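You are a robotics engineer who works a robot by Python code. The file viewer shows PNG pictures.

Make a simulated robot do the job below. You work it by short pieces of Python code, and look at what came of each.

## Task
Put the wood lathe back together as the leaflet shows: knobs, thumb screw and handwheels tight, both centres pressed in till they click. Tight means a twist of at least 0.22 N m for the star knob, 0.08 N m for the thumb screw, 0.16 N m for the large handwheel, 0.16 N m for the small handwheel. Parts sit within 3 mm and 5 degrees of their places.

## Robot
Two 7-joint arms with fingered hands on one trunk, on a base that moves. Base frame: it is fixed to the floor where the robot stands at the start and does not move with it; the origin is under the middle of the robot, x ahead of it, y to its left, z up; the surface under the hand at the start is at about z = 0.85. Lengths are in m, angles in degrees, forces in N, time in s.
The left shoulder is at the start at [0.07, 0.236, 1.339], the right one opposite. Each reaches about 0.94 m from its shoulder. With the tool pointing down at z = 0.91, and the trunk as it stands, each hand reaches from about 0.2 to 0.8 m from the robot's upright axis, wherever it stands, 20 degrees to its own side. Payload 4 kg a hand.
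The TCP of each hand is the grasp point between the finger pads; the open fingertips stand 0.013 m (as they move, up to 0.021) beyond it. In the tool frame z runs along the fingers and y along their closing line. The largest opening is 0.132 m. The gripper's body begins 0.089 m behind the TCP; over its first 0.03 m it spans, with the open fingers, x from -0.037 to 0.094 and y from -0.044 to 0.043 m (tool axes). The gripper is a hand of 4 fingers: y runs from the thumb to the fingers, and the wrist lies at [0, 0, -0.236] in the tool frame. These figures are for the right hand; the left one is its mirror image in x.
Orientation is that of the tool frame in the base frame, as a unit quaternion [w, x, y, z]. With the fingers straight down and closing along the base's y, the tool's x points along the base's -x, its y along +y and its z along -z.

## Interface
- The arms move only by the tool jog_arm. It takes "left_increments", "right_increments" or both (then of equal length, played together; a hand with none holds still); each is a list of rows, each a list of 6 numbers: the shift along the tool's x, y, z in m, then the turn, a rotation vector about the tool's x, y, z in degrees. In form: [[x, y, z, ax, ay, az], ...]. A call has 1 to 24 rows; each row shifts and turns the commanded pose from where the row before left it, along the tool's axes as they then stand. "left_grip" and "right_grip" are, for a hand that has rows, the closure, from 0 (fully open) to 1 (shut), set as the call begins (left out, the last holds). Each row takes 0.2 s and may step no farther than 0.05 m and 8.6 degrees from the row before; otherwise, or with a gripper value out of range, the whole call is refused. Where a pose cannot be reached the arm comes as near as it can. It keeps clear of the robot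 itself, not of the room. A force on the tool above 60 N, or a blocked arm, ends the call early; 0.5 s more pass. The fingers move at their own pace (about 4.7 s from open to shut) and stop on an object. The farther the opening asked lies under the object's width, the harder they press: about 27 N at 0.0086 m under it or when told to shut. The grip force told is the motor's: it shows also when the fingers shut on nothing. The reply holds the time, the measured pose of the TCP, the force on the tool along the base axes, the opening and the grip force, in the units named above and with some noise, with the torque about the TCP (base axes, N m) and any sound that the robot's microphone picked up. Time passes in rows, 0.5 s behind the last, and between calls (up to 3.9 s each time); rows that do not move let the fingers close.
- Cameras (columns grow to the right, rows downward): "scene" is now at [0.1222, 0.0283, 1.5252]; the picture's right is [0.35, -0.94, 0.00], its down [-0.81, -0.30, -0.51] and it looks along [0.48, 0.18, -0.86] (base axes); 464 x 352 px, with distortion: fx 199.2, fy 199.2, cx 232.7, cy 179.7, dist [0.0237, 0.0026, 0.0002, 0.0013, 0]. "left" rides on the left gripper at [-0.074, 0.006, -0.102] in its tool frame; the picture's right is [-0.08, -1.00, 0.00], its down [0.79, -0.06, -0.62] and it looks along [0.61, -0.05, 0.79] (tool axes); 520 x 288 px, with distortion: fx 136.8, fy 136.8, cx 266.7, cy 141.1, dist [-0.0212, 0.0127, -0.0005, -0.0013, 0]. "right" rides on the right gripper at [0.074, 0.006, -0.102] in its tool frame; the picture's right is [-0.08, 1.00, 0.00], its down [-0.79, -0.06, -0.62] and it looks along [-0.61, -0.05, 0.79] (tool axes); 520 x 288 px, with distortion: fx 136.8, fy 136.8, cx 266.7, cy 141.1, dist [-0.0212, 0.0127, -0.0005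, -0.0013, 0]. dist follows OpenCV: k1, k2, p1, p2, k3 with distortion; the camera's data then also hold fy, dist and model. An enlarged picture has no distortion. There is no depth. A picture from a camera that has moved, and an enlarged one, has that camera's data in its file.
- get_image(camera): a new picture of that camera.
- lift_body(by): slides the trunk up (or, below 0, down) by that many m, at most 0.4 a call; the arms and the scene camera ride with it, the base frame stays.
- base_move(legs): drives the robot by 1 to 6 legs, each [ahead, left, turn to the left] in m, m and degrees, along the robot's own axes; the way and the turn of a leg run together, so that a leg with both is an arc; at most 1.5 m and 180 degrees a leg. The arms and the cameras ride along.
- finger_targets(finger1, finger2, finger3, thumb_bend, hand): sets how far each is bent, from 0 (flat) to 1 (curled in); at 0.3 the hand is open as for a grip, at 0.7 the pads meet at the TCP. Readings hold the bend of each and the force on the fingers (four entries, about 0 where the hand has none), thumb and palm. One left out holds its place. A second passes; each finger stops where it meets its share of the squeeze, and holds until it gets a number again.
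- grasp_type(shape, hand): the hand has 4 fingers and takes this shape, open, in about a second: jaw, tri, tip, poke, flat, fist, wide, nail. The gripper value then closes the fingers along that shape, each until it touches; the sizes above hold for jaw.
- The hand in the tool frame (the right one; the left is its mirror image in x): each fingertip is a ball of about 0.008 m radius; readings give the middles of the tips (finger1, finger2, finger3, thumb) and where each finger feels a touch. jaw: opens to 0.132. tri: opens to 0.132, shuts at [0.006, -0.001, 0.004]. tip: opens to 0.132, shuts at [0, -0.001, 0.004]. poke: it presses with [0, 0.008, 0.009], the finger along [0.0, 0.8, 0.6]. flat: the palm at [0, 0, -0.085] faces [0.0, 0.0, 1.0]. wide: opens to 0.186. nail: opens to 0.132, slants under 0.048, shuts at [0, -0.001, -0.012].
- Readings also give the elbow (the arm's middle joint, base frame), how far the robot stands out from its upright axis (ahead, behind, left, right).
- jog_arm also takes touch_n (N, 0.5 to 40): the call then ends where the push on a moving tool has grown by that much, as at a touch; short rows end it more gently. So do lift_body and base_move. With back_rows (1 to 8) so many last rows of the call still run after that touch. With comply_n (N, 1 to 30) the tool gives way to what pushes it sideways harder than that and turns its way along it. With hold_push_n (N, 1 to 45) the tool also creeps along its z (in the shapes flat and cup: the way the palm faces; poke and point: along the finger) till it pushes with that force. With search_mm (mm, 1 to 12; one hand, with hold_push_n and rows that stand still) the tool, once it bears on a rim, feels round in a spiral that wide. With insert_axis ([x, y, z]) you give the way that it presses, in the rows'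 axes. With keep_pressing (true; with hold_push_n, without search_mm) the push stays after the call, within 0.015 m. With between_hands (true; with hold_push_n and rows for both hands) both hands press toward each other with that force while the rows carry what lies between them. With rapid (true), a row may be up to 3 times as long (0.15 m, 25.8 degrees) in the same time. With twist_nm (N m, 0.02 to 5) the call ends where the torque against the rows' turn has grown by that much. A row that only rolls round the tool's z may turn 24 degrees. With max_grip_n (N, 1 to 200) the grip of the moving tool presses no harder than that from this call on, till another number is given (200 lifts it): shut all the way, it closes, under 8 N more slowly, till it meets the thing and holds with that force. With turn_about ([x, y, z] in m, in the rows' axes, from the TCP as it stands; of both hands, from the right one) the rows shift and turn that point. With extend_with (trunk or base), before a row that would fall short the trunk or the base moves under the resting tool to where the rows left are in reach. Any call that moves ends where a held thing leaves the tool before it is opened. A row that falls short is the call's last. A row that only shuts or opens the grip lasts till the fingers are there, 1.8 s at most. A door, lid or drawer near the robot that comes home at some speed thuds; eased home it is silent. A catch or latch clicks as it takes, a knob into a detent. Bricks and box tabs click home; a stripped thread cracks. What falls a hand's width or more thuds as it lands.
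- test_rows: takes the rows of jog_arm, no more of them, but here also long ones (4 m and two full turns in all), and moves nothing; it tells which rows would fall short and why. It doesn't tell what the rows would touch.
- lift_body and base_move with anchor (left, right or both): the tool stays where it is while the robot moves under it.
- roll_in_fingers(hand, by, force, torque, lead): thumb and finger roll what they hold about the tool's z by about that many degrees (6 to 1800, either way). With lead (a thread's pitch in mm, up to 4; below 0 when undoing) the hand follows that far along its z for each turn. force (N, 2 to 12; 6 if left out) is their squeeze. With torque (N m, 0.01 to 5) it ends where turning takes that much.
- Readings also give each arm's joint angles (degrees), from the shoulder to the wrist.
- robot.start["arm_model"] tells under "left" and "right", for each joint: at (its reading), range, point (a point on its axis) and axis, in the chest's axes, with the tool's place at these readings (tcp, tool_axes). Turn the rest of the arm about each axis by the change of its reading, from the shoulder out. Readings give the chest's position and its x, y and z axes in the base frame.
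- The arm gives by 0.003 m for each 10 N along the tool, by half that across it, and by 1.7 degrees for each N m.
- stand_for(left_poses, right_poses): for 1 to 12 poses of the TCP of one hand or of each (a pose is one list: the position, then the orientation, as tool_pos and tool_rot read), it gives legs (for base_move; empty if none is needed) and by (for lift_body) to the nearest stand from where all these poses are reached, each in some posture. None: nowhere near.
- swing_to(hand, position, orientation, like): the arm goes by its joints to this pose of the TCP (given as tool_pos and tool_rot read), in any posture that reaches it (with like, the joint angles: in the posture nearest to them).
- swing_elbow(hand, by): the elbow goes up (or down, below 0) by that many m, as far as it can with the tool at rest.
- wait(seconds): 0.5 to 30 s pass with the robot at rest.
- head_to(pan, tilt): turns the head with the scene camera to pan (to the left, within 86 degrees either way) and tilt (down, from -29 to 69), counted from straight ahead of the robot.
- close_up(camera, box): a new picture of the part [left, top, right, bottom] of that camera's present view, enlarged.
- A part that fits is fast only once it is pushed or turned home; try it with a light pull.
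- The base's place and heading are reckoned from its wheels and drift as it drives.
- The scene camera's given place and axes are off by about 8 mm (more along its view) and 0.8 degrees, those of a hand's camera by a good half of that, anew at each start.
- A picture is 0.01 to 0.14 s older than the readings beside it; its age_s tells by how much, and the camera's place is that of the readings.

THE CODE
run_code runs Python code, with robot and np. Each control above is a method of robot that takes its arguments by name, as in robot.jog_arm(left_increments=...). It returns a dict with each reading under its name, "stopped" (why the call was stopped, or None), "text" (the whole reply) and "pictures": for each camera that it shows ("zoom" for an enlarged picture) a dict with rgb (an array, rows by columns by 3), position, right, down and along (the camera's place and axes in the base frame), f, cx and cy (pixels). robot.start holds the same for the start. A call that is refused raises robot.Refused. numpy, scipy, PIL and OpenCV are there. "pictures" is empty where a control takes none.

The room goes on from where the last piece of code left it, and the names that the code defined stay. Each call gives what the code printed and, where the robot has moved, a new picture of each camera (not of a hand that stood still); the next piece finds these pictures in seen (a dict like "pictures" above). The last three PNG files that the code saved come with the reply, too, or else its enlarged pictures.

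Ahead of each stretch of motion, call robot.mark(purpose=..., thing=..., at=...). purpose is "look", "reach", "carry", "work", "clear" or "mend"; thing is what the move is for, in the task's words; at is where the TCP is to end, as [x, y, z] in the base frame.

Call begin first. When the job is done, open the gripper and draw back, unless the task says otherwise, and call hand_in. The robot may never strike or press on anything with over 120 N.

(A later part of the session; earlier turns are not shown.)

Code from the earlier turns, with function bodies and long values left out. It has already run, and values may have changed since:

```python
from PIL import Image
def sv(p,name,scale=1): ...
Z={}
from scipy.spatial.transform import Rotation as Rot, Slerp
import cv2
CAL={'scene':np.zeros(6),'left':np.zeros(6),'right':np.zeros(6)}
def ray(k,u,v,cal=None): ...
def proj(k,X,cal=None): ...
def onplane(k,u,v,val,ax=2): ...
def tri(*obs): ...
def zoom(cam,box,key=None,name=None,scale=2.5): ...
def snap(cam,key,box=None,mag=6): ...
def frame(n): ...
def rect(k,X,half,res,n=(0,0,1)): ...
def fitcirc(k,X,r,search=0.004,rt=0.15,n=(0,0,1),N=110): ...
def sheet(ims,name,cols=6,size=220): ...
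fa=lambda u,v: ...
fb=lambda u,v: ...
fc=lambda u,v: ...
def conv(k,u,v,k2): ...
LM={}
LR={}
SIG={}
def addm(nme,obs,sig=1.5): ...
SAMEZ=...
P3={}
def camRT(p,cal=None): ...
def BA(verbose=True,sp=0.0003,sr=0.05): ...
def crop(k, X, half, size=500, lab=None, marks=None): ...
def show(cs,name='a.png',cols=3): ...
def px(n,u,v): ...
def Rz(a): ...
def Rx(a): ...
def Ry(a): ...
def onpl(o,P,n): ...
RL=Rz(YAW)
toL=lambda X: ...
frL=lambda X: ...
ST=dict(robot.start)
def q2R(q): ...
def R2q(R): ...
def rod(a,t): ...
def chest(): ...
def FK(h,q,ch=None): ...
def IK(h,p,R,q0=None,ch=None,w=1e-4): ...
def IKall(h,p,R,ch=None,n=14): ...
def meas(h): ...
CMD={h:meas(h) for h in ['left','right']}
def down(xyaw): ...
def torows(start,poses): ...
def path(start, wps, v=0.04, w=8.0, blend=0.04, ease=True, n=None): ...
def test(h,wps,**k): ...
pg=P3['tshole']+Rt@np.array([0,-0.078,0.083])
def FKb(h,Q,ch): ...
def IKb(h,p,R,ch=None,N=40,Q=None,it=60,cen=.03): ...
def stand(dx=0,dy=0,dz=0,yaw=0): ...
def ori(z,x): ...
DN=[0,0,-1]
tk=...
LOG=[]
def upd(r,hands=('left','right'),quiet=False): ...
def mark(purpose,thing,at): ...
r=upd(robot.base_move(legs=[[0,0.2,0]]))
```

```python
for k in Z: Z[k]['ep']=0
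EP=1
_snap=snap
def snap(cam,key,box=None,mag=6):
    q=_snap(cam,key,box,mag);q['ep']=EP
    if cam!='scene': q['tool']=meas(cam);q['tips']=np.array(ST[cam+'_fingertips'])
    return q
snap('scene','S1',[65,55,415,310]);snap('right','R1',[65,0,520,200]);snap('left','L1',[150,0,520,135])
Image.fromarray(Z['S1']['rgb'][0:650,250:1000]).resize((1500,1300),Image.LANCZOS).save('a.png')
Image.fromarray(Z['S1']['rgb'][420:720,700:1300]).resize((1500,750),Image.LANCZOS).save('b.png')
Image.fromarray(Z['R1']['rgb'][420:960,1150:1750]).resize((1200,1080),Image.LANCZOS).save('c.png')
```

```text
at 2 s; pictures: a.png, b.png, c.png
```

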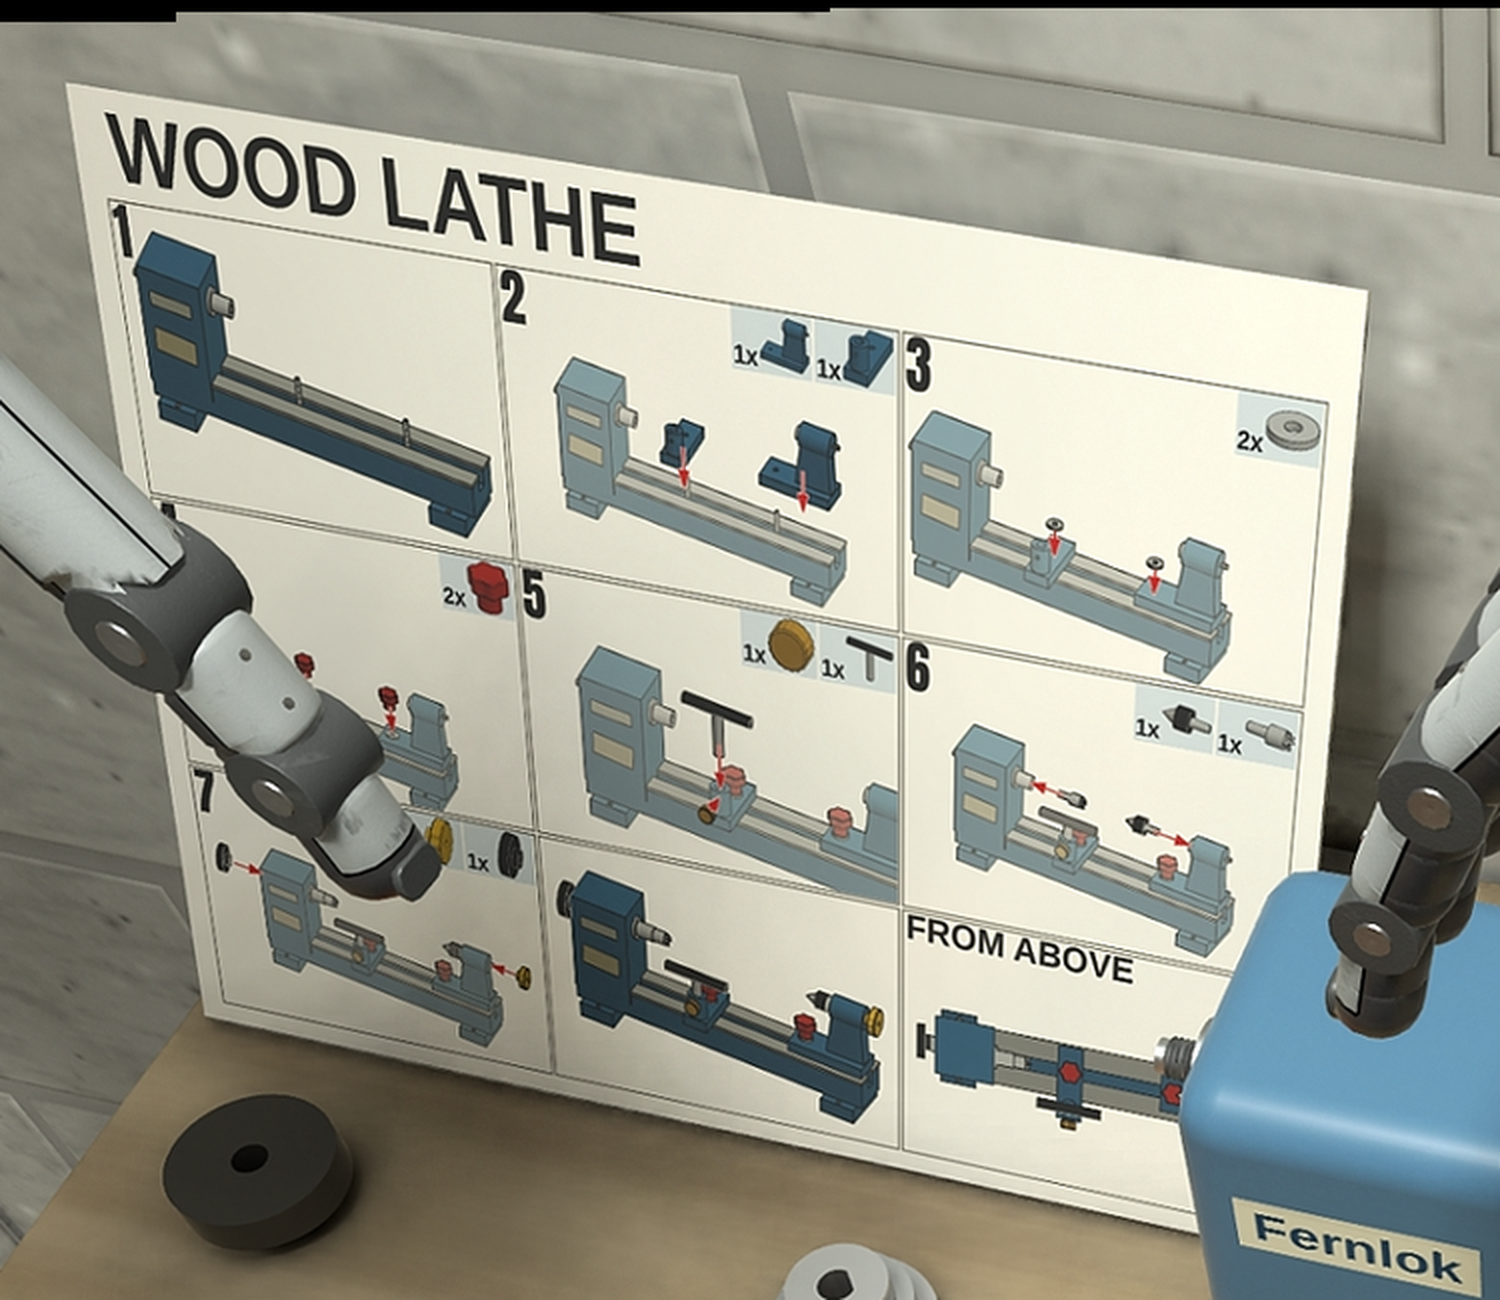

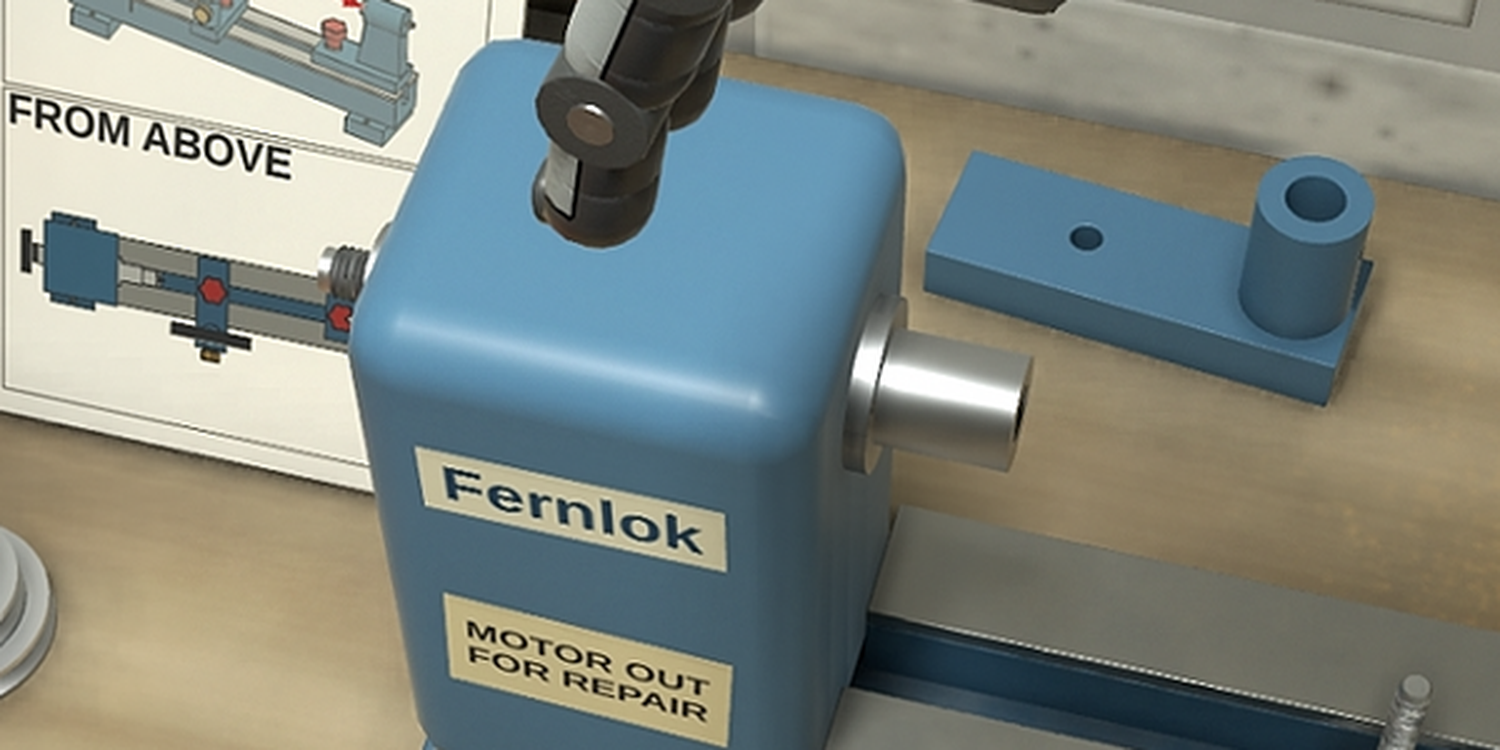

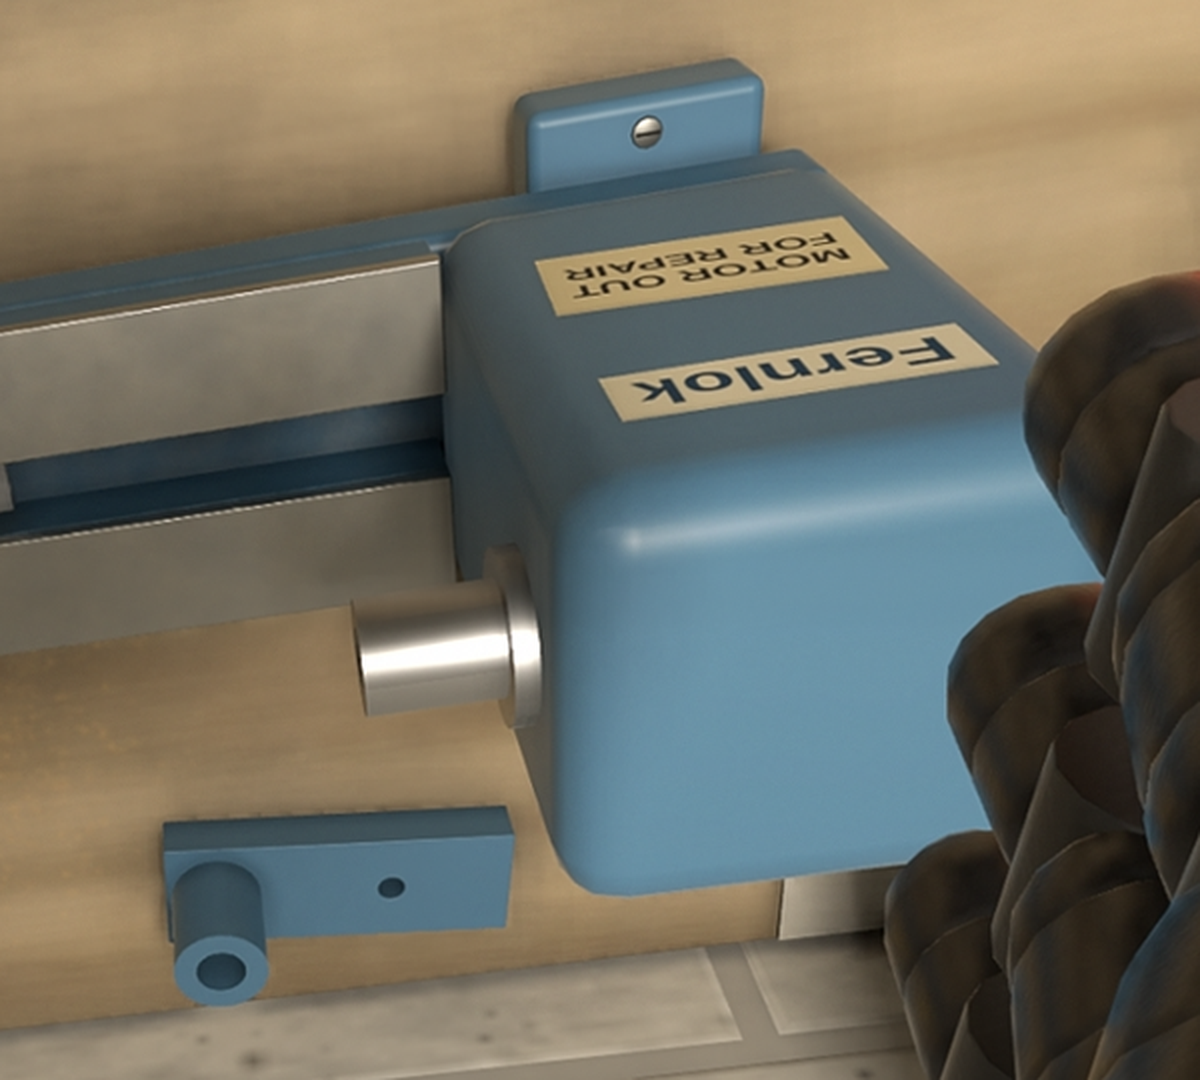

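```python
ET={0:np.zeros(3)};PIV=np.array([.5,.2,0])
def camRT(p,cal=None):
    c=(cal or CAL)[p['cam']]
    if 'R0' not in p:
        R=np.array([p['right'],p['down'],p['along']],float).T
        U,_,Vt=np.linalg.svd(R); p['R0']=U@Vt
    R=p['R0']; d=p.get('d',np.zeros(6));w=c[3:]+d[3:];th=np.linalg.norm(w)
    R,t=R@rod(w/max(th,1e-12),th), np.array(p['position'])+R@(c[:3]+d[:3])
    e=p.get('ep',EP)
    if e!=EP:
        T=ET[e];Q=rod([0,0,1],T[2]);R=Q@R;t=Q@(t-PIV)+PIV+[T[0],T[1],0]
    return R,t
def BA(verbose=False,sp=0.0002,sr=0.03):
    names=[n for n in LM if len(LM[n])>=2]; views=sorted({k for n in names for k in LM[n]})
    for n in names:
        if n not in P3: P3[n]=tri(*[(k,*uv) for k,uv in LM[n].items()])[0]
    cams=['scene','left','right']; ix={n:i for i,n in enumerate(names)};eps=[e for e in ET if e!=EP]
    x=np.concatenate([CAL[c] for c in cams]+[ET[e] for e in eps]+[Z[k].get('d',np.zeros(6)) for k in views]+[P3[n] for n in names]); ov=18+3*len(eps);o=ov+6*len(views)
    vo={k:(np.array([ix[n] for n in names if k in LM[n]]),np.array([LM[n][k] for n in names if k in LM[n]]),np.array([SIG.get((n,k),0.5) for n in names if k in LM[n]])) for k in views}
    for i,c in enumerate(cams): CAL[c]=x[6*i:6*i+6]
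    for i,e in enumerate(eps): ET[e]=x[18+3*i:21+3*i]
    for j,k in enumerate(views): Z[k]['d']=x[ov+6*j:ov+6*j+6]
    P=x[o:].reshape(-1,3);n=len(x)
    pr=np.zeros(n)
    for i,c in enumerate(cams):
        m=1 if c=='scene' else .55; pr[6*i:6*i+6]=1/(np.r_[.005,.005,.008,[np.radians(.55)]*3]*m)
    for i,e in enumerate(eps): pr[18+3*i:21+3*i]=1/.02
    for j,k in enumerate(views): pr[ov+6*j:ov+6*j+6]=1/np.r_[[Z[k].get('sp',sp)]*3,[np.radians(Z[k].get('sr',sr))]*3]
    for it in range(25):
        H=np.diag(pr**2);g=pr**2*x;cost=((pr*x)**2).sum();m=0
        for j,k in enumerate(views):
            i,uv,sg=vo[k];b=proj(k,P[i]);e=(b-uv)/sg[:,None];w=1/(1+(e**2).sum(1,keepdims=True)/9)**(.25 if it<8 else .5)/sg[:,None]
            c=cams.index(Z[k]['cam']);cols=list(range(6*c,6*c+6))+list(range(ov+6*j,ov+6*j+6))
            if Z[k].get('ep',EP)!=EP: q=eps.index(Z[k]['ep']);cols+=list(range(18+3*q,21+3*q))
            J=np.zeros((len(i),2,n))
            for cc in cols: x[cc]+=1e-6;J[:,:,cc]=(proj(k,P[i])-b)*1e6*w;x[cc]-=1e-6
            for a in range(3): J[np.arange(len(i)),:,o+3*i+a]=(proj(k,P[i]+1e-6*np.eye(3)[a])-b)*1e6*w
            J=J.reshape(-1,n);r=((b-uv)*w).ravel();H+=J.T@J;g+=J.T@r;cost+=r@r;m+=len(r)
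        for gr in SAMEZ:
            ii=[o+3*ix[q]+2 for q in gr if q in ix]
            for a,b in zip(ii,ii[1:]):
                J=np.zeros(n);J[a]=1/.0002;J[b]=-1/.0002;H+=np.outer(J,J);g+=J*(J@x);cost+=(J@x)**2
        dx=-np.linalg.solve(H,g);x+=dx
        if np.abs(dx).max()<1e-6 and it>9: break
    sd=np.sqrt(np.diag(np.linalg.inv(H)))
    for i,c in enumerate(cams): print(c,(CAL[c][:3]*1000).round(1),np.degrees(CAL[c][3:]).round(2),'+-',(sd[6*i:6*i+3]*1000).round(1),np.degrees(sd[6*i+3:6*i+6]).round(2))
    print('ET',{e:np.r_[ET[e][:2]*1000,np.degrees(ET[e][2])].round(2) for e in eps[-2:]})
    for q in names:
        P3[q]=P[ix[q]].copy()
        e={k:round(float(np.linalg.norm(proj(k,P3[q])-uv)),1) for k,uv in LM[q].items()};bad={k:v for k,v in e.items() if v>4*SIG.get((q,k),.5)}
        if verbose is True or (verbose and q in verbose): print(q,P3[q],'L',toL(P3[q]),(sd[o+3*ix[q]:o+3*ix[q]+3]*1000).round(1),dict(list(e.items())[-6:]))
        elif bad: print(' outl',q,bad,end=';')
    print('cost',round(cost),m,{k:(round(np.linalg.norm(Z[k]['d'][:3])*1000,2).item(),round(np.degrees(np.linalg.norm(Z[k]['d'][3:])),3).item()) for k in [k for k in Z if k in views][-6:]})
NRM={};GONE=set()
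def match(keys,names=None,search=.004,name='a.png',rt=.04):
    ims=[]
    for k in keys:
        hh,ww=Z[k]['rgb'].shape[:2];R,t=camRT(Z[k])
        for n in (names or [n for n in LR if n not in GONE]):
            if (P3[n]-t)@R[:,2]<.02: continue
            uv=proj(k,P3[n])
            if not(10<uv[0]<ww-10 and 10<uv[1]<hh-10) or Z[k]['rgb'][int(uv[1]),int(uv[0])].sum()==0: continue
            nn=np.array(NRM.get(n,(0,0,1)),float);dist=np.linalg.norm(t-P3[n])
            if (t-P3[n])@nn/dist<.25: continue
            X,rr,vis,s=fitcirc(k,P3[n],LR[n],search=search,rt=rt,n=nn)
            LM.setdefault(n,{})[k]=proj(k,X);SIG[n,k]=float(np.hypot(.4,(.00035 if n.startswith('scr') else .0001)*Z[k]['f']/((P3[n]-t)@R[:,2])))
            cv2.putText(vis,'%.1f %.1f'%tuple((X-P3[n])[:2]*1000) if nn[2]>.9 else '%.1f'%(np.linalg.norm(X-P3[n])*1000),(3,212),0,.6,(255,255,0),2);ims.append((n+' '+k,vis))
    sheet(ims,name,cols=11,size=140)
def drop(k,*ns):
    for n in ns: LM[n].pop(k,None)
for n in ['scrA','scrB','scrC','scrD','scrE']: LR[n]=.004
LR['thumb']=.0112
P3['bjhole']=np.array([.7127,.3511,.859]);LR['bjhole']=.0048
P3['bjsock']=np.array([.7118,.288,.9]);LR['bjsock']=.0165
match(['S1','R1','L1'],search=.006)
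```

```text
at 2 s; pictures: a.png
```

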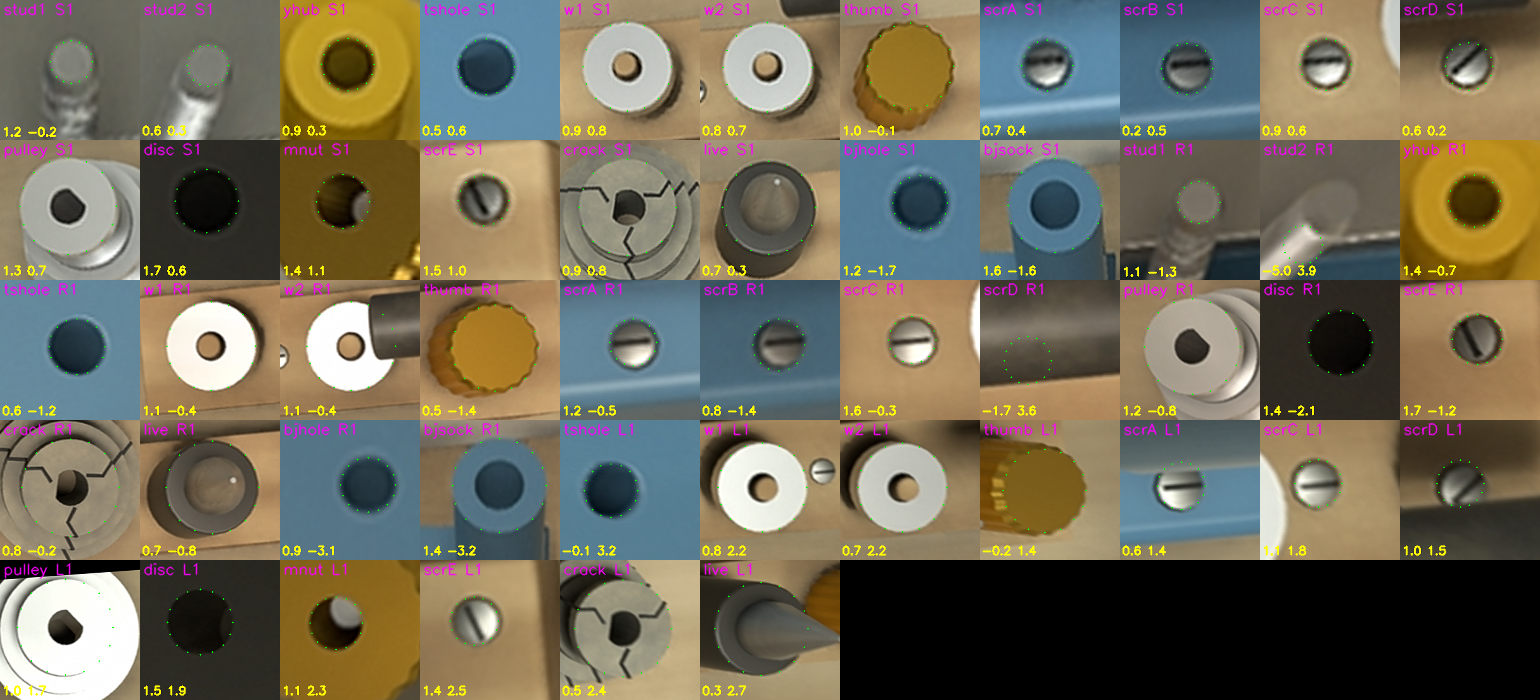

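```python
drop('R1','stud2','scrD');drop('L1','thumb','scrD')
match(['R1'],['stud2'],search=.002,name='b.png');match(['S0'],['bjhole'],name='b.png');match(['R0'],['bjsock'],name='b.png')
addm('quill',[('S0',1775,1357)]);LM['quill']={}
P3['quill']=np.array([0.3542,-0.0828,0.9585]);LR['quill']=.0125;NRM['quill']=RL[:,1]
match(['R0','L0','S1','R1'],['quill'],rt=.1,name='b.png')
BA(True)
show([crop('S1',meas('right')[0]+[0,0,.07],.12,750),crop('R1',[.36,-.09,.92],.09,750)])
```

```text
scene [ 5.2  3.7 -1.3] [ 0.31 -0.36  0.01] +- [2.3 2.5 3.9] [0.11 0.12 0.17]
left [0.1 0.6 1.4] [-0.03 -0.16  0.36] +- [2.5 2.3 2.4] [0.13 0.12 0.15]
right [2.  1.2 0.4] [ 0.14  0.02 -0.24] +- [2.3 2.1 2.4] [0.13 0.12 0.15]
ET {0: array([ 0.66,  0.66, -0.08])}
stud1 [0.5238 0.221  0.9577] L [-0.0002  0.0003  0.0333] [2.8 2.7 3.9] {'S0': 0.3, 'R0': 0.1, 'S1': 0.1, 'R1': 0.2}
stud2 [0.5398 0.0473 0.9581] L [-0.0006 -0.1741  0.0336] [3. 4. 4.] {'S0': 0.3, 'R0': 0.4, 'S1': 0.3, 'R1': 2.7}
yhub [0.6658 0.1594 0.8707] L [ 0.1354 -0.0743 -0.0537] [3.7 3.3 4.7] {'S0': 0.1, 'R0': 0.2, 'S1': 0.0, 'R1': 0.2}
tshole [ 0.3504 -0.0383  0.8764] L [-0.1973 -0.2415 -0.048 ] [2.8 4.6 4.5] {'S0': 0.1, 'R0': 0.1, 'L0': 0.3, 'S1': 0.2, 'R1': 0.1, 'L1': 0.2}
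w1 [0.3544 0.4073 0.8674] L [-0.1514  0.2018 -0.057 ] [2.3 1.9 4.5] {'S0': 0.3, 'R0': 0.1, 'L0': 0.2, 'S1': 0.0, 'R1': 0.1, 'L1': 0.2}
w2 [0.359  0.3572 0.8674] L [-0.1514  0.1514 -0.057 ] [2.3 2.  4.5] {'S0': 0.2, 'L0': 0.2, 'S1': 0.2, 'R1': 0.1, 'L1': 0.0}
thumb [0.3836 0.0912 0.8973] L [-0.152  -0.1157 -0.0271] [2.5 3.6 4.4] {'S0': 0.4, 'R0': 0.4, 'S1': 0.4, 'R1': 0.2}
scrA [0.4546 0.4065 0.874 ] L [-0.0517  0.1915 -0.0504] [2.4 1.9 4.5] {'S0': 0.7, 'R0': 0.5, 'L0': 0.7, 'S1': 0.6, 'R1': 0.2, 'L1': 0.6}
scrB [ 0.4959 -0.0348  0.874 ] L [-0.052  -0.2517 -0.0504] [3.  4.7 4.5] {'S0': 0.8, 'R0': 0.5, 'L0': 0.2, 'S1': 0.6, 'R1': 0.2}
scrC [0.3567 0.3822 0.8547] L [-0.1514  0.1765 -0.0698] [2.3 1.9 4.7] {'S0': 0.2, 'L0': 0.7, 'S1': 0.6, 'R1': 0.7, 'L1': 0.5}
scrD [0.3696 0.2418 0.8823] L [-0.1518  0.0355 -0.0421] [2.4 2.5 4.6] {'S0': 0.3, 'R0': 0.3, 'S1': 0.5}
pulley [0.48   0.6021 0.8813] L [-0.008   0.3838 -0.0431] [2.6 2.5 4.4] {'S0': 0.1, 'R0': 0.3, 'L0': 0.5, 'S1': 0.1, 'R1': 0.2, 'L1': 0.1}
disc [0.4623 0.8269 0.8708] L [-0.0045  0.6093 -0.0536] [2.8 4.1 4.6] {'S0': 0.1, 'L0': 0.2, 'S1': 0.2, 'R1': 0.2, 'L1': 0.0}
mnut [0.2788 0.7795 1.0274] L [-0.1916  0.5794  0.103 ] [2.6 3.7 3.4] {'S0': 0.2, 'L0': 0.2, 'S1': 0.1, 'L1': 0.3}
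scrE [0.3287 0.734  0.8677] L [-0.1462  0.5294 -0.0567] [2.5 3.4 4.6] {'S0': 0.1, 'L0': 0.5, 'S1': 0.3, 'R1': 0.1, 'L1': 0.4}
crack [0.2928 0.2242 0.8813] L [-0.2299  0.0252 -0.0431] [2.5 2.6 4.4] {'S0': 0.1, 'R0': 0.3, 'L0': 0.1, 'S1': 0.2, 'R1': 0.1, 'L1': 0.1}
live [0.3791 0.1416 0.9025] L [-0.1517 -0.0651 -0.0219] [2.5 3.2 4.3] {'S0': 0.1, 'R0': 0.6, 'L0': 0.2, 'S1': 0.3, 'R1': 0.4, 'L1': 0.2}
bedFR [ 0.5049 -0.0728  0.9253] L [-0.0467 -0.2904  0.0009] [3.4 5.1 4.8] {'S0': 1.7, 'R0': 1.6}
bedBR [ 0.5938 -0.0655  0.9253] L [ 0.0425 -0.2914  0.0009] [4.  5.  4.8] {'S0': 0.9, 'R0': 0.8}
bedFL [0.4658 0.3451 0.9253] L [-0.0463  0.1293  0.0009] [2.7 2.7 4.8] {'S0': 0.6, 'R0': 0.4}
tabFR [ 0.2696 -0.2032  0.8421] L [-0.2932 -0.3981 -0.0823] [3.3 6.3 5.4] {'S0': 3.1, 'R0': 0.9, 'L0': 4.0}
tabBR [ 0.8235 -0.1519  0.8421] L [ 0.263  -0.3991 -0.0823] [6.4 6.2 5.4] {'S0': 0.5, 'R0': 0.7}
tsA [ 0.38   -0.0134  0.8763] L [-0.1654 -0.2195 -0.0481] [2.8 4.5 4.5] {'S0': 2.0, 'R0': 0.8, 'L0': 3.4}
tsB [ 0.3172 -0.0207  0.8764] L [-0.2287 -0.2209 -0.0481] [2.8 4.5 4.5] {'S0': 0.5, 'R0': 1.0, 'L0': 2.5}
tsC [ 0.3296 -0.1527  0.8764] L [-0.2287 -0.3535 -0.048 ] [3.  5.6 4.5] {'S0': 1.1, 'R0': 1.0}
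pin1 [0.3717 0.1409 1.2412] L [-0.1591 -0.0651  0.3168] [2.7 3.8 3.7] {'S0': 1.3, 'R0': 0.4}
pin2 [0.3727 0.1318 1.2703] L [-0.1591 -0.0743  0.3459] [2.9 3.9 3.2] {'S0': 0.1, 'R0': 0.0}
pin3 [0.394  0.0016 1.2391] L [-0.1501 -0.2059  0.3147] [2.8 4.5 2.9] {'S0': 0.5, 'R0': 0.2}
bjhole [0.7077 0.3485 0.8661] L [ 0.1949  0.1099 -0.0584] [4.1 2.4 4.8] {'S1': 0.0, 'R1': 0.1, 'S0': 0.1}
bjsock [0.7077 0.2861 0.9061] L [ 0.189   0.0479 -0.0183] [4.  2.6 4.4] {'S1': 0.1, 'R1': 0.1, 'R0': 0.0}
quill [ 0.3544 -0.0812  0.9593] L [-0.1973 -0.2846  0.0349] [2.8 5.  3.9] {'R0': 0.1, 'L0': 0.1, 'S1': 0.1, 'R1': 0.4}
cost 64 238 {'S0': (0.04, 0.007), 'L0': (0.2, 0.05), 'R0': (0.16, 0.049), 'S1': (0.04, 0.006), 'R1': (0.17, 0.048), 'L1': (0.2, 0.049)}
at 2 s; pictures: b.png, a.png
```

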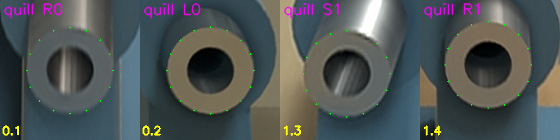

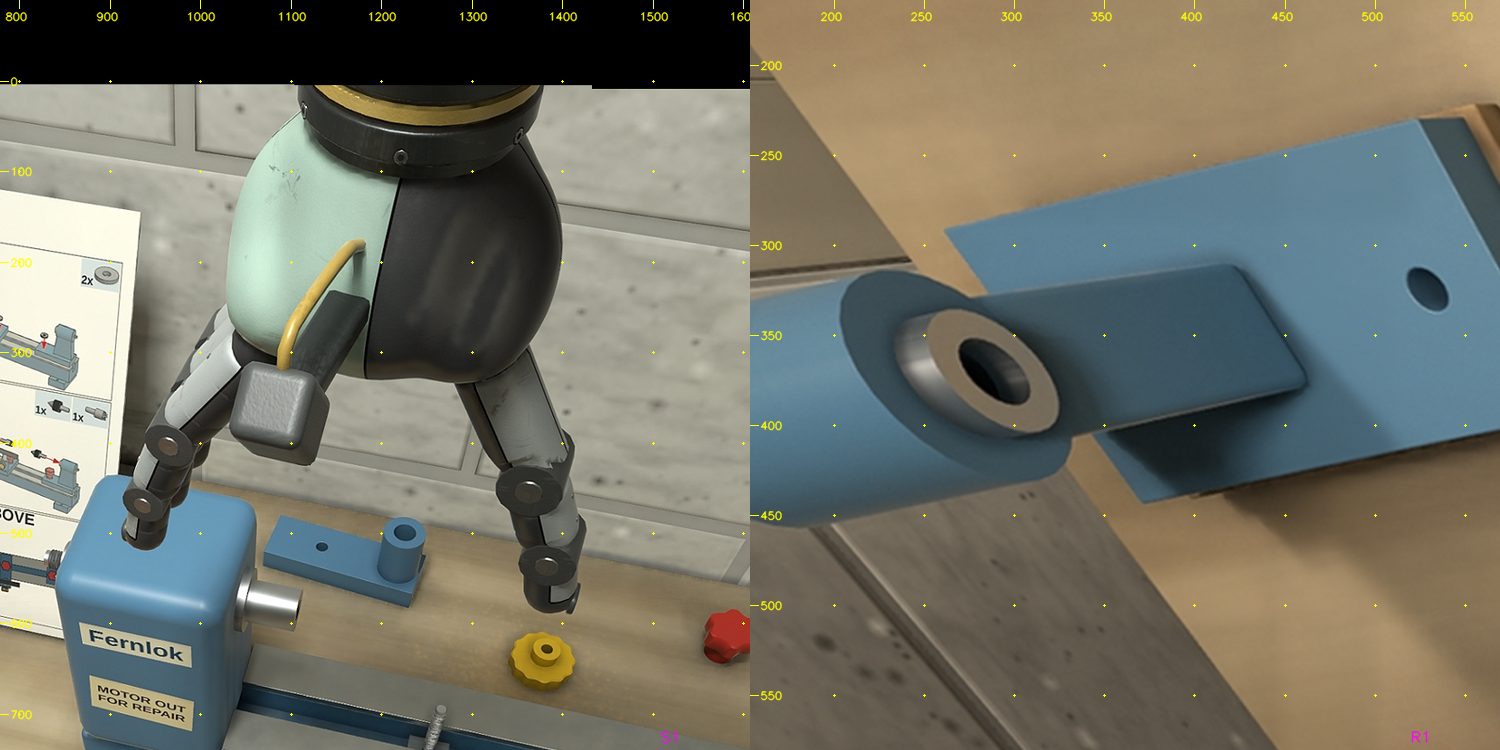

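```python
drop('R1','stud2')
def run(h,poses,grip=None,quiet=False,**kw):
    rows=torows(CMD[h],poses);r=None
    for i in range(0,len(rows),24):
        a={h+'_increments':rows[i:i+24]}
        if grip is not None and i==0: a[h+'_grip']=float(grip)
        r=robot.jog_arm(**a,**kw);CMD[h]=poses[min(i+24,len(rows))-1]
        upd(r,(h,),quiet or (i+24<len(rows) and not r['stopped']))
        if r['stopped']: CMD[h]=meas(h);break
    return r
def go(h,wps,grip=None,v=0.045,w=8.0,blend=0.04,n=None,sync=False,hold=0,**kw):
    if sync: CMD[h]=meas(h)
    wps=[(np.array(p,float),CMD[h][1] if R is None else R) for p,R in wps]
    ps=path(CMD[h],wps,v,w,blend,n=n);return run(h,ps+[ps[-1]]*hold,grip,**kw)
def chk(h,wps):
    rows=torows(meas(h),[(np.array(a,float),b) for a,b in wps]);print(robot.test_rows(**{h+'_increments':rows})['text'].split('\n')[0])
gw=lambda w:1-w/0.132
pg=P3['tshole']+RL@np.array([0,-0.080,0.084]);Rg=ori(DN,[0,1,0])
wps=[(pg+[0.01,0.03,.16],Rg),(pg+[0,0,.06],Rg)]
chk('right',wps+[(pg,Rg),(pg+[0,0,.11],Rg),(frL([0,-.255,.15]),Rg),(frL([0,-.255,.1]),Rg)])
```

```text
every row is in reach
at 2 s; pictures: scene
```

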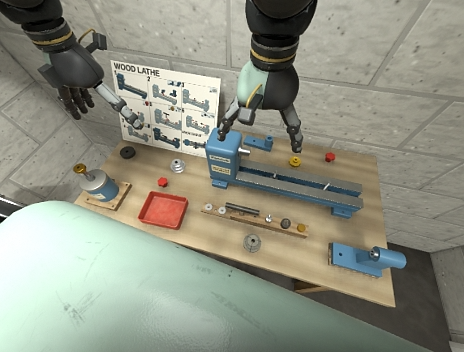

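```python
mark('reach','tailstock',pg)
r=go('right',wps,grip=gw(.072),blend=.08,sync=True)
print(r['text'])
snap('right','R2',[60,0,460,230])
match(['R2'],search=.005)
Image.fromarray(Z['R2']['rgb']).resize((1200,690)).save('b.png')
```

```text
t 6.3 stopped: None {"right joints allow a turn about the tool's z of": [20.0, -320.0]}
  right pos [ 0.3569 -0.1208  1.0223] L [-0.1985 -0.3243  0.0979] err mm [-1.  -2.8  1.9] deg [ 0.1 -0.1 -0. ] F [0.8, 0.4, -0.3] M [-0.03, -0.02, 0.01] w 0.0714 g 0.2 [0.1, 0.1, 0.1, 0.0, 0.0, 0.1] q [ 126   68 -133  137  -74    2  149]
time_s: 6.3
left_tool_pos: [0.3668, 0.6242, 1.1987]
left_tool_rot: [-0.001, 0.001, 1.0, -0.001]
left_wrist_force: [-0.7, -0.3, 0.9]
left_moment: [-0.02, 0.01, 0.02]
left_width: 0.1318
left_grip_force: 0.0
left_shape: jaw
left_bend: [0.3, 0.3, 0.3, 0.3]
left_finger forces: [0.0, 0.0, 0.1, 0.1, 0.0, 0.0]
left_fingertips: [[-0.0234, 0.0735, 0.0052], [-0.0004, 0.0744, 0.0047], [0.0234, 0.074, 0.005], [-0.0002, -0.0764, 0.0041]]
left_joint angles: [4.9, 129.4, 1.6, 126.2, -69.3, 35.0, -138.3]
left_elbow: [0.0834, 0.7041, 1.5661]
right_tool_pos: [0.3569, -0.1208, 1.0223]
right_tool_rot: [0.0, 0.673, 0.739, 0.001]
right_wrist_force: [0.8, 0.4, -0.3]
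right_moment: [-0.03, -0.02, 0.01]
right_width: 0.0714
right_grip_force: 0.2
right_shape: jaw
right_bend: [0.48, 0.48, 0.48, 0.48]
right_finger forces: [0.1, 0.1, 0.1, 0.0, 0.0, 0.1]
right_fingertips: [[0.0232, 0.0441, 0.005], [-0.0009, 0.0447, 0.0051], [-0.0233, 0.0439, 0.0053], [0.0004, -0.0446, 0.0039]]
right_joint angles: [125.8, 68.3, -132.8, 137.3, -74.5, 1.8, 149.0]
right_elbow: [0.2045, -0.3505, 1.4075]
right joints allow a turn about the tool's z of: [20.0, -320.0]
trunk travel left (down, up): [-0.819, 0.121]
robot x, y, heading: [0.0042, 0.2023, 0.0]
stands out: [0.466, 0.288, 0.588, 0.627]
chest position: [0.0037, 0.2009, 1.3406]
chest axes: [[1.0, -0.0016, -0.0021], [0.0016, 1.0, -0.0001], [0.0021, 0.0001, 1.0]]
head pan, tilt: [20.5, 59.1]
at 6 s; pictures: scene, right, left, a.png, b.png
```

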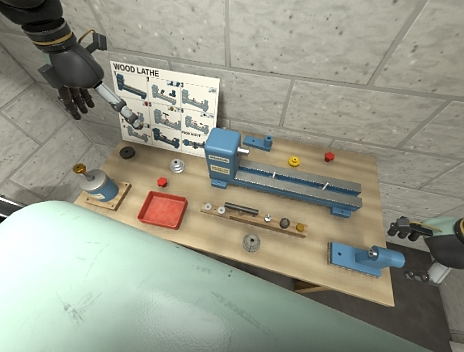

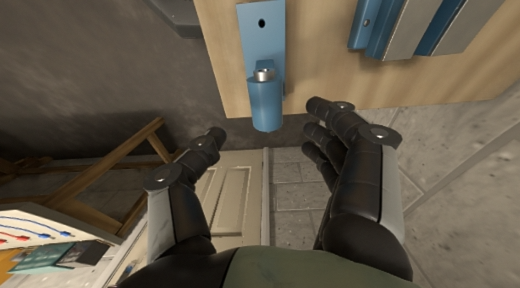

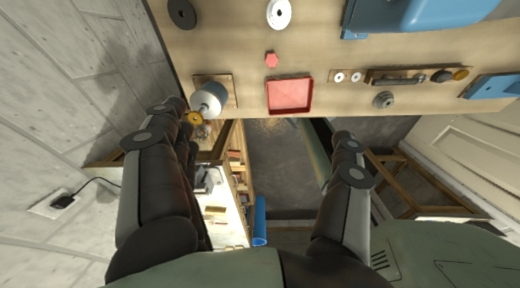

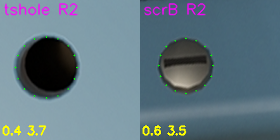

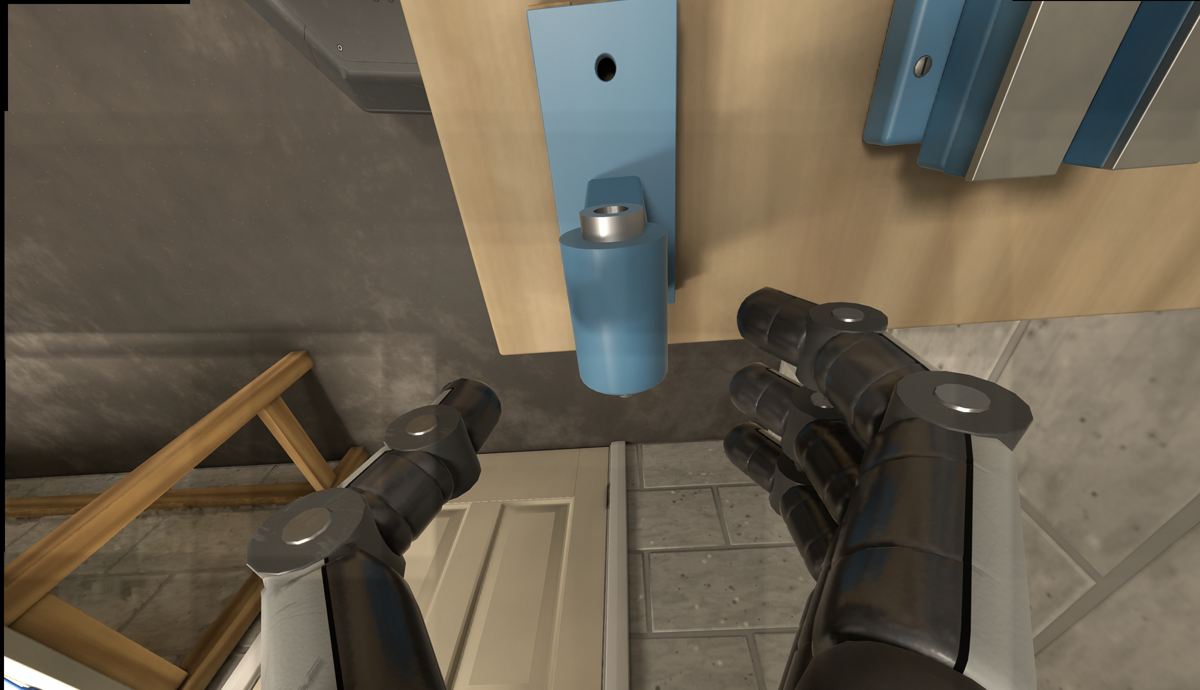

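```python
def circ(C,r,n=(0,0,1),N=24):
    a,b,n=frame(n);t=np.linspace(0,2*np.pi,N,endpoint=False);return np.array(C)+r*(np.cos(t)[:,None]*a+np.sin(t)[:,None]*b)
def line(A,B,N=12): return np.linspace(np.array(A,float),np.array(B,float),N)
def tipmarks(k,h=None):
    p,R=Z[k]['tool'] if h is None else meas(h);T=Z[k]['tips'] if h is None else np.array(ST[h+'_fingertips']);t=camRT(Z[k])[1]
    return [circ(p+R@c,.008,p+R@c-t) for c in T]
for n in ['bedFR','bedBR','bedFL','tsA','tsB','tsC']:
    for k in LM[n]: SIG[n,k]=2
addm('tabFR',[('R2',1001,709)],5);addm('tsB',[('R2',1057,23)],3)
match(['R2'],['quill'],search=.012,name='b.png')
BA(['tshole','quill','stud1','stud2','scrB','tabFR'],sp=.0003,sr=.06)
show([crop('R2',meas('right')[0],.065,900,marks=tipmarks('R2'))])
```

```text
Traceback (most recent call last):
  File "code24", line 11, in <module>
    match(['R2'],['quill'],search=.012,name='b.png')
    ~~~~~^^^^^^^^^^^^^^^^^^^^^^^^^^^^^^^^^^^^^^^^^^^
  File "code20", line 69, in match
    sheet(ims,name,cols=11,size=140)
    ~~~~~^^^^^^^^^^^^^^^^^^^^^^^^^^^
  File "code9", line 64, in sheet
    while len(out)%cols: out.append(np.zeros((size,size,3),np.uint8))
          ~~~~~~~~^~~~~
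ZeroDivisionError: integer modulo by zero
at 6 s; pictures: none, as the robot has not moved
```

```python
_sheet=sheet
def sheet(ims,name,cols=6,size=220):
    if ims: _sheet(ims,name,cols,size)
X,rr,vis,s=fitcirc('R2',onpl(('R2',1221,421),P3['quill']+RL[:,1]*.003,RL[:,1]),.0125,n=RL[:,1],rt=.08);print(X,rr);addm('quill',[('R2',*proj('R2',X))],1);sheet([('q',vis)],'b.png')
BA(['tshole','quill','stud1','stud2','scrB','tabFR'],sp=.0003,sr=.06)
show([crop('R2',meas('right')[0],.065,900,marks=tipmarks('R2'))])
```

```text
[ 0.355  -0.0782  0.9577] 0.0116525
scene [5.1 2.  0.8] [ 0.28 -0.39 -0.02] +- [1.  1.5 2.1] [0.1  0.11 0.15]
left [ 0.6 -0.1  1.2] [-0.06 -0.14  0.3 ] +- [1.8 1.9 2.2] [0.11 0.11 0.14]
right [2.9 2.1 1.5] [ 0.16  0.07 -0.27] +- [0.9 1.6 1.9] [0.1  0.11 0.14]
ET {0: array([ 0.85,  1.55, -0.07])}
stud1 [0.5243 0.2223 0.9589] L [0.0004 0.0016 0.0344] [1.3 1.1 2.6] {'S0': 0.3, 'R0': 0.1, 'S1': 0.1, 'R1': 0.1}
stud2 [0.5403 0.0494 0.9595] L [ 0.0001 -0.1721  0.0351] [1.4 1.2 2.7] {'S0': 0.2, 'R0': 0.3, 'S1': 0.1}
tshole [ 0.3518 -0.036   0.8779] L [-0.1956 -0.2394 -0.0465] [0.8 0.8 2.6] {'R0': 0.2, 'L0': 0.3, 'S1': 0.1, 'R1': 0.1, 'L1': 0.1, 'R2': 0.2}
scrB [ 0.4968 -0.0324  0.8753] L [-0.051  -0.2495 -0.0491] [1.2 1.1 2.6] {'S0': 1.0, 'R0': 0.4, 'L0': 0.2, 'S1': 0.5, 'R1': 0.1, 'R2': 0.5}
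tabFR [ 0.2715 -0.2006  0.8437] L [-0.2911 -0.3957 -0.0807] [1.2 1.9 3.5] {'S0': 3.0, 'R0': 1.3, 'L0': 4.1, 'R2': 3.5}
quill [ 0.356  -0.079   0.9602] L [-0.1955 -0.2825  0.0358] [0.9 0.9 2.6] {'R0': 0.1, 'L0': 0.2, 'S1': 0.1, 'R1': 0.2, 'R2': 0.2}
cost 42 246 {'L0': (0.16, 0.059), 'R0': (0.08, 0.068), 'S1': (0.08, 0.005), 'R1': (0.11, 0.057), 'L1': (0.17, 0.056), 'R2': (0.02, 0.012)}
at 6 s; pictures: b.png, a.png
```

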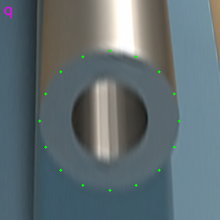

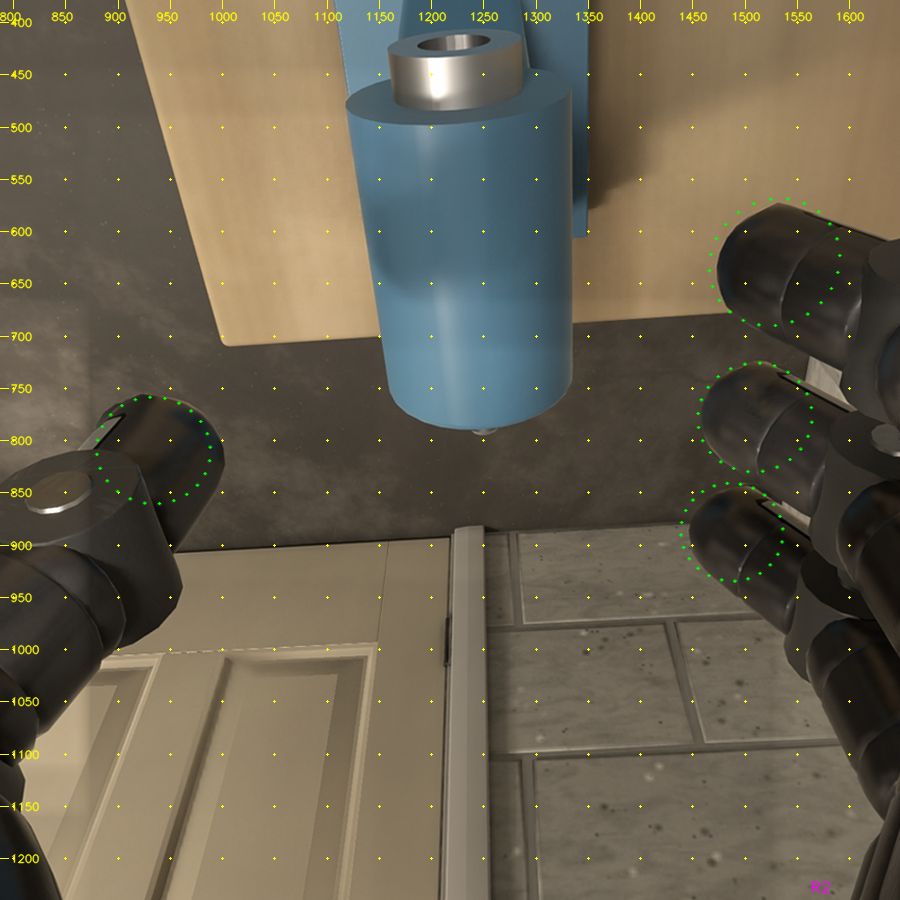

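```python
import inspect
TOBS={}
Z['R0']['tool']=(np.array(robot.start['right_tool_pos']),q2R(robot.start['right_tool_rot']));Z['R0']['tips']=np.array(robot.start['right_fingertips'])
Z['L0']['tool']=(np.array(robot.start['left_tool_pos']),q2R(robot.start['left_tool_rot']));Z['L0']['tips']=np.array(robot.start['left_fingertips'])
for k in ['R0','R1','R2','L0','L1']:
    p,R=Z[k]['tool'];print(k,(np.array(Z[k]['position'])-p)@R,(R.T@Z[k]['R0']).T.ravel())
def tipfit(k,idx=(0,1,2,3)):
    p,R=Z[k]['tool'];t=camRT(Z[k])[1];ims=[]
    for i in idx:
        C=p+R@Z[k]['tips'][i];X,rr,vis,s=fitcirc(k,C,.008,search=.0025,rt=.1,n=t-C);ims.append(('%s %d'%(k,i),vis));print(k,i,((X-C)@R*1000).round(1),round(rr*1000,2))
        uv=proj(k,X);TOBS[k,i]=(Z[k]['cam'],(C-np.array(Z[k]['position']))@Z[k]['R0'],(uv-[Z[k]['cx'],Z[k]['cy']])/Z[k]['f'])
    return ims
sheet(tipfit('R2')+tipfit('R0')+tipfit('L0'),'a.png',cols=4,size=260)
```

```text
R0 [ 0.0753  0.0049 -0.1014] [-0.0797  0.9968 -0.0002 -0.7852 -0.0629 -0.616  -0.6141 -0.0489  0.7877]
R1 [ 0.0742  0.0059 -0.1022] [-0.0784  0.9969  0.0007 -0.7847 -0.0613 -0.6168 -0.6149 -0.049   0.7871]
R2 [ 0.0741  0.0059 -0.101 ] [-0.0767  0.9971 -0.0009 -0.7846 -0.0609 -0.617  -0.6152 -0.0466  0.787 ]
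L0 [-0.0744  0.0056 -0.1016] [-0.0784 -0.9969  0.0007  0.7831 -0.062  -0.6188  0.617  -0.0479  0.7855]
L1 [-0.0747  0.0044 -0.1033] [-0.0771 -0.997   0.0028  0.7844 -0.0624 -0.6171  0.6154 -0.0454  0.7869]
R2 0 [-0.6  0.6 -0.5] 7.68
R2 1 [-0.1  0.  -0.1] 7.6
R2 2 [-0.4  1.  -0.7] 7.64
R2 3 [-1.4  1.2 -0.3] 8.62
R0 0 [ 0.1  0.1 -0. ] 7.16
R0 1 [ 0.4  0.5 -0. ] 7.9
R0 2 [-0.6  0.9 -1.1] 7.48
R0 3 [-0.6  1.   0.3] 8.08
L0 0 [-0.6  3.1 -1.7] 7.38
L0 1 [-0.2  3.  -1.8] 8.54
L0 2 [-0.2  2.7 -1.5] 7.06
L0 3 [0.4 2.7 1.8] 8.46
at 6 s; pictures: a.png
```

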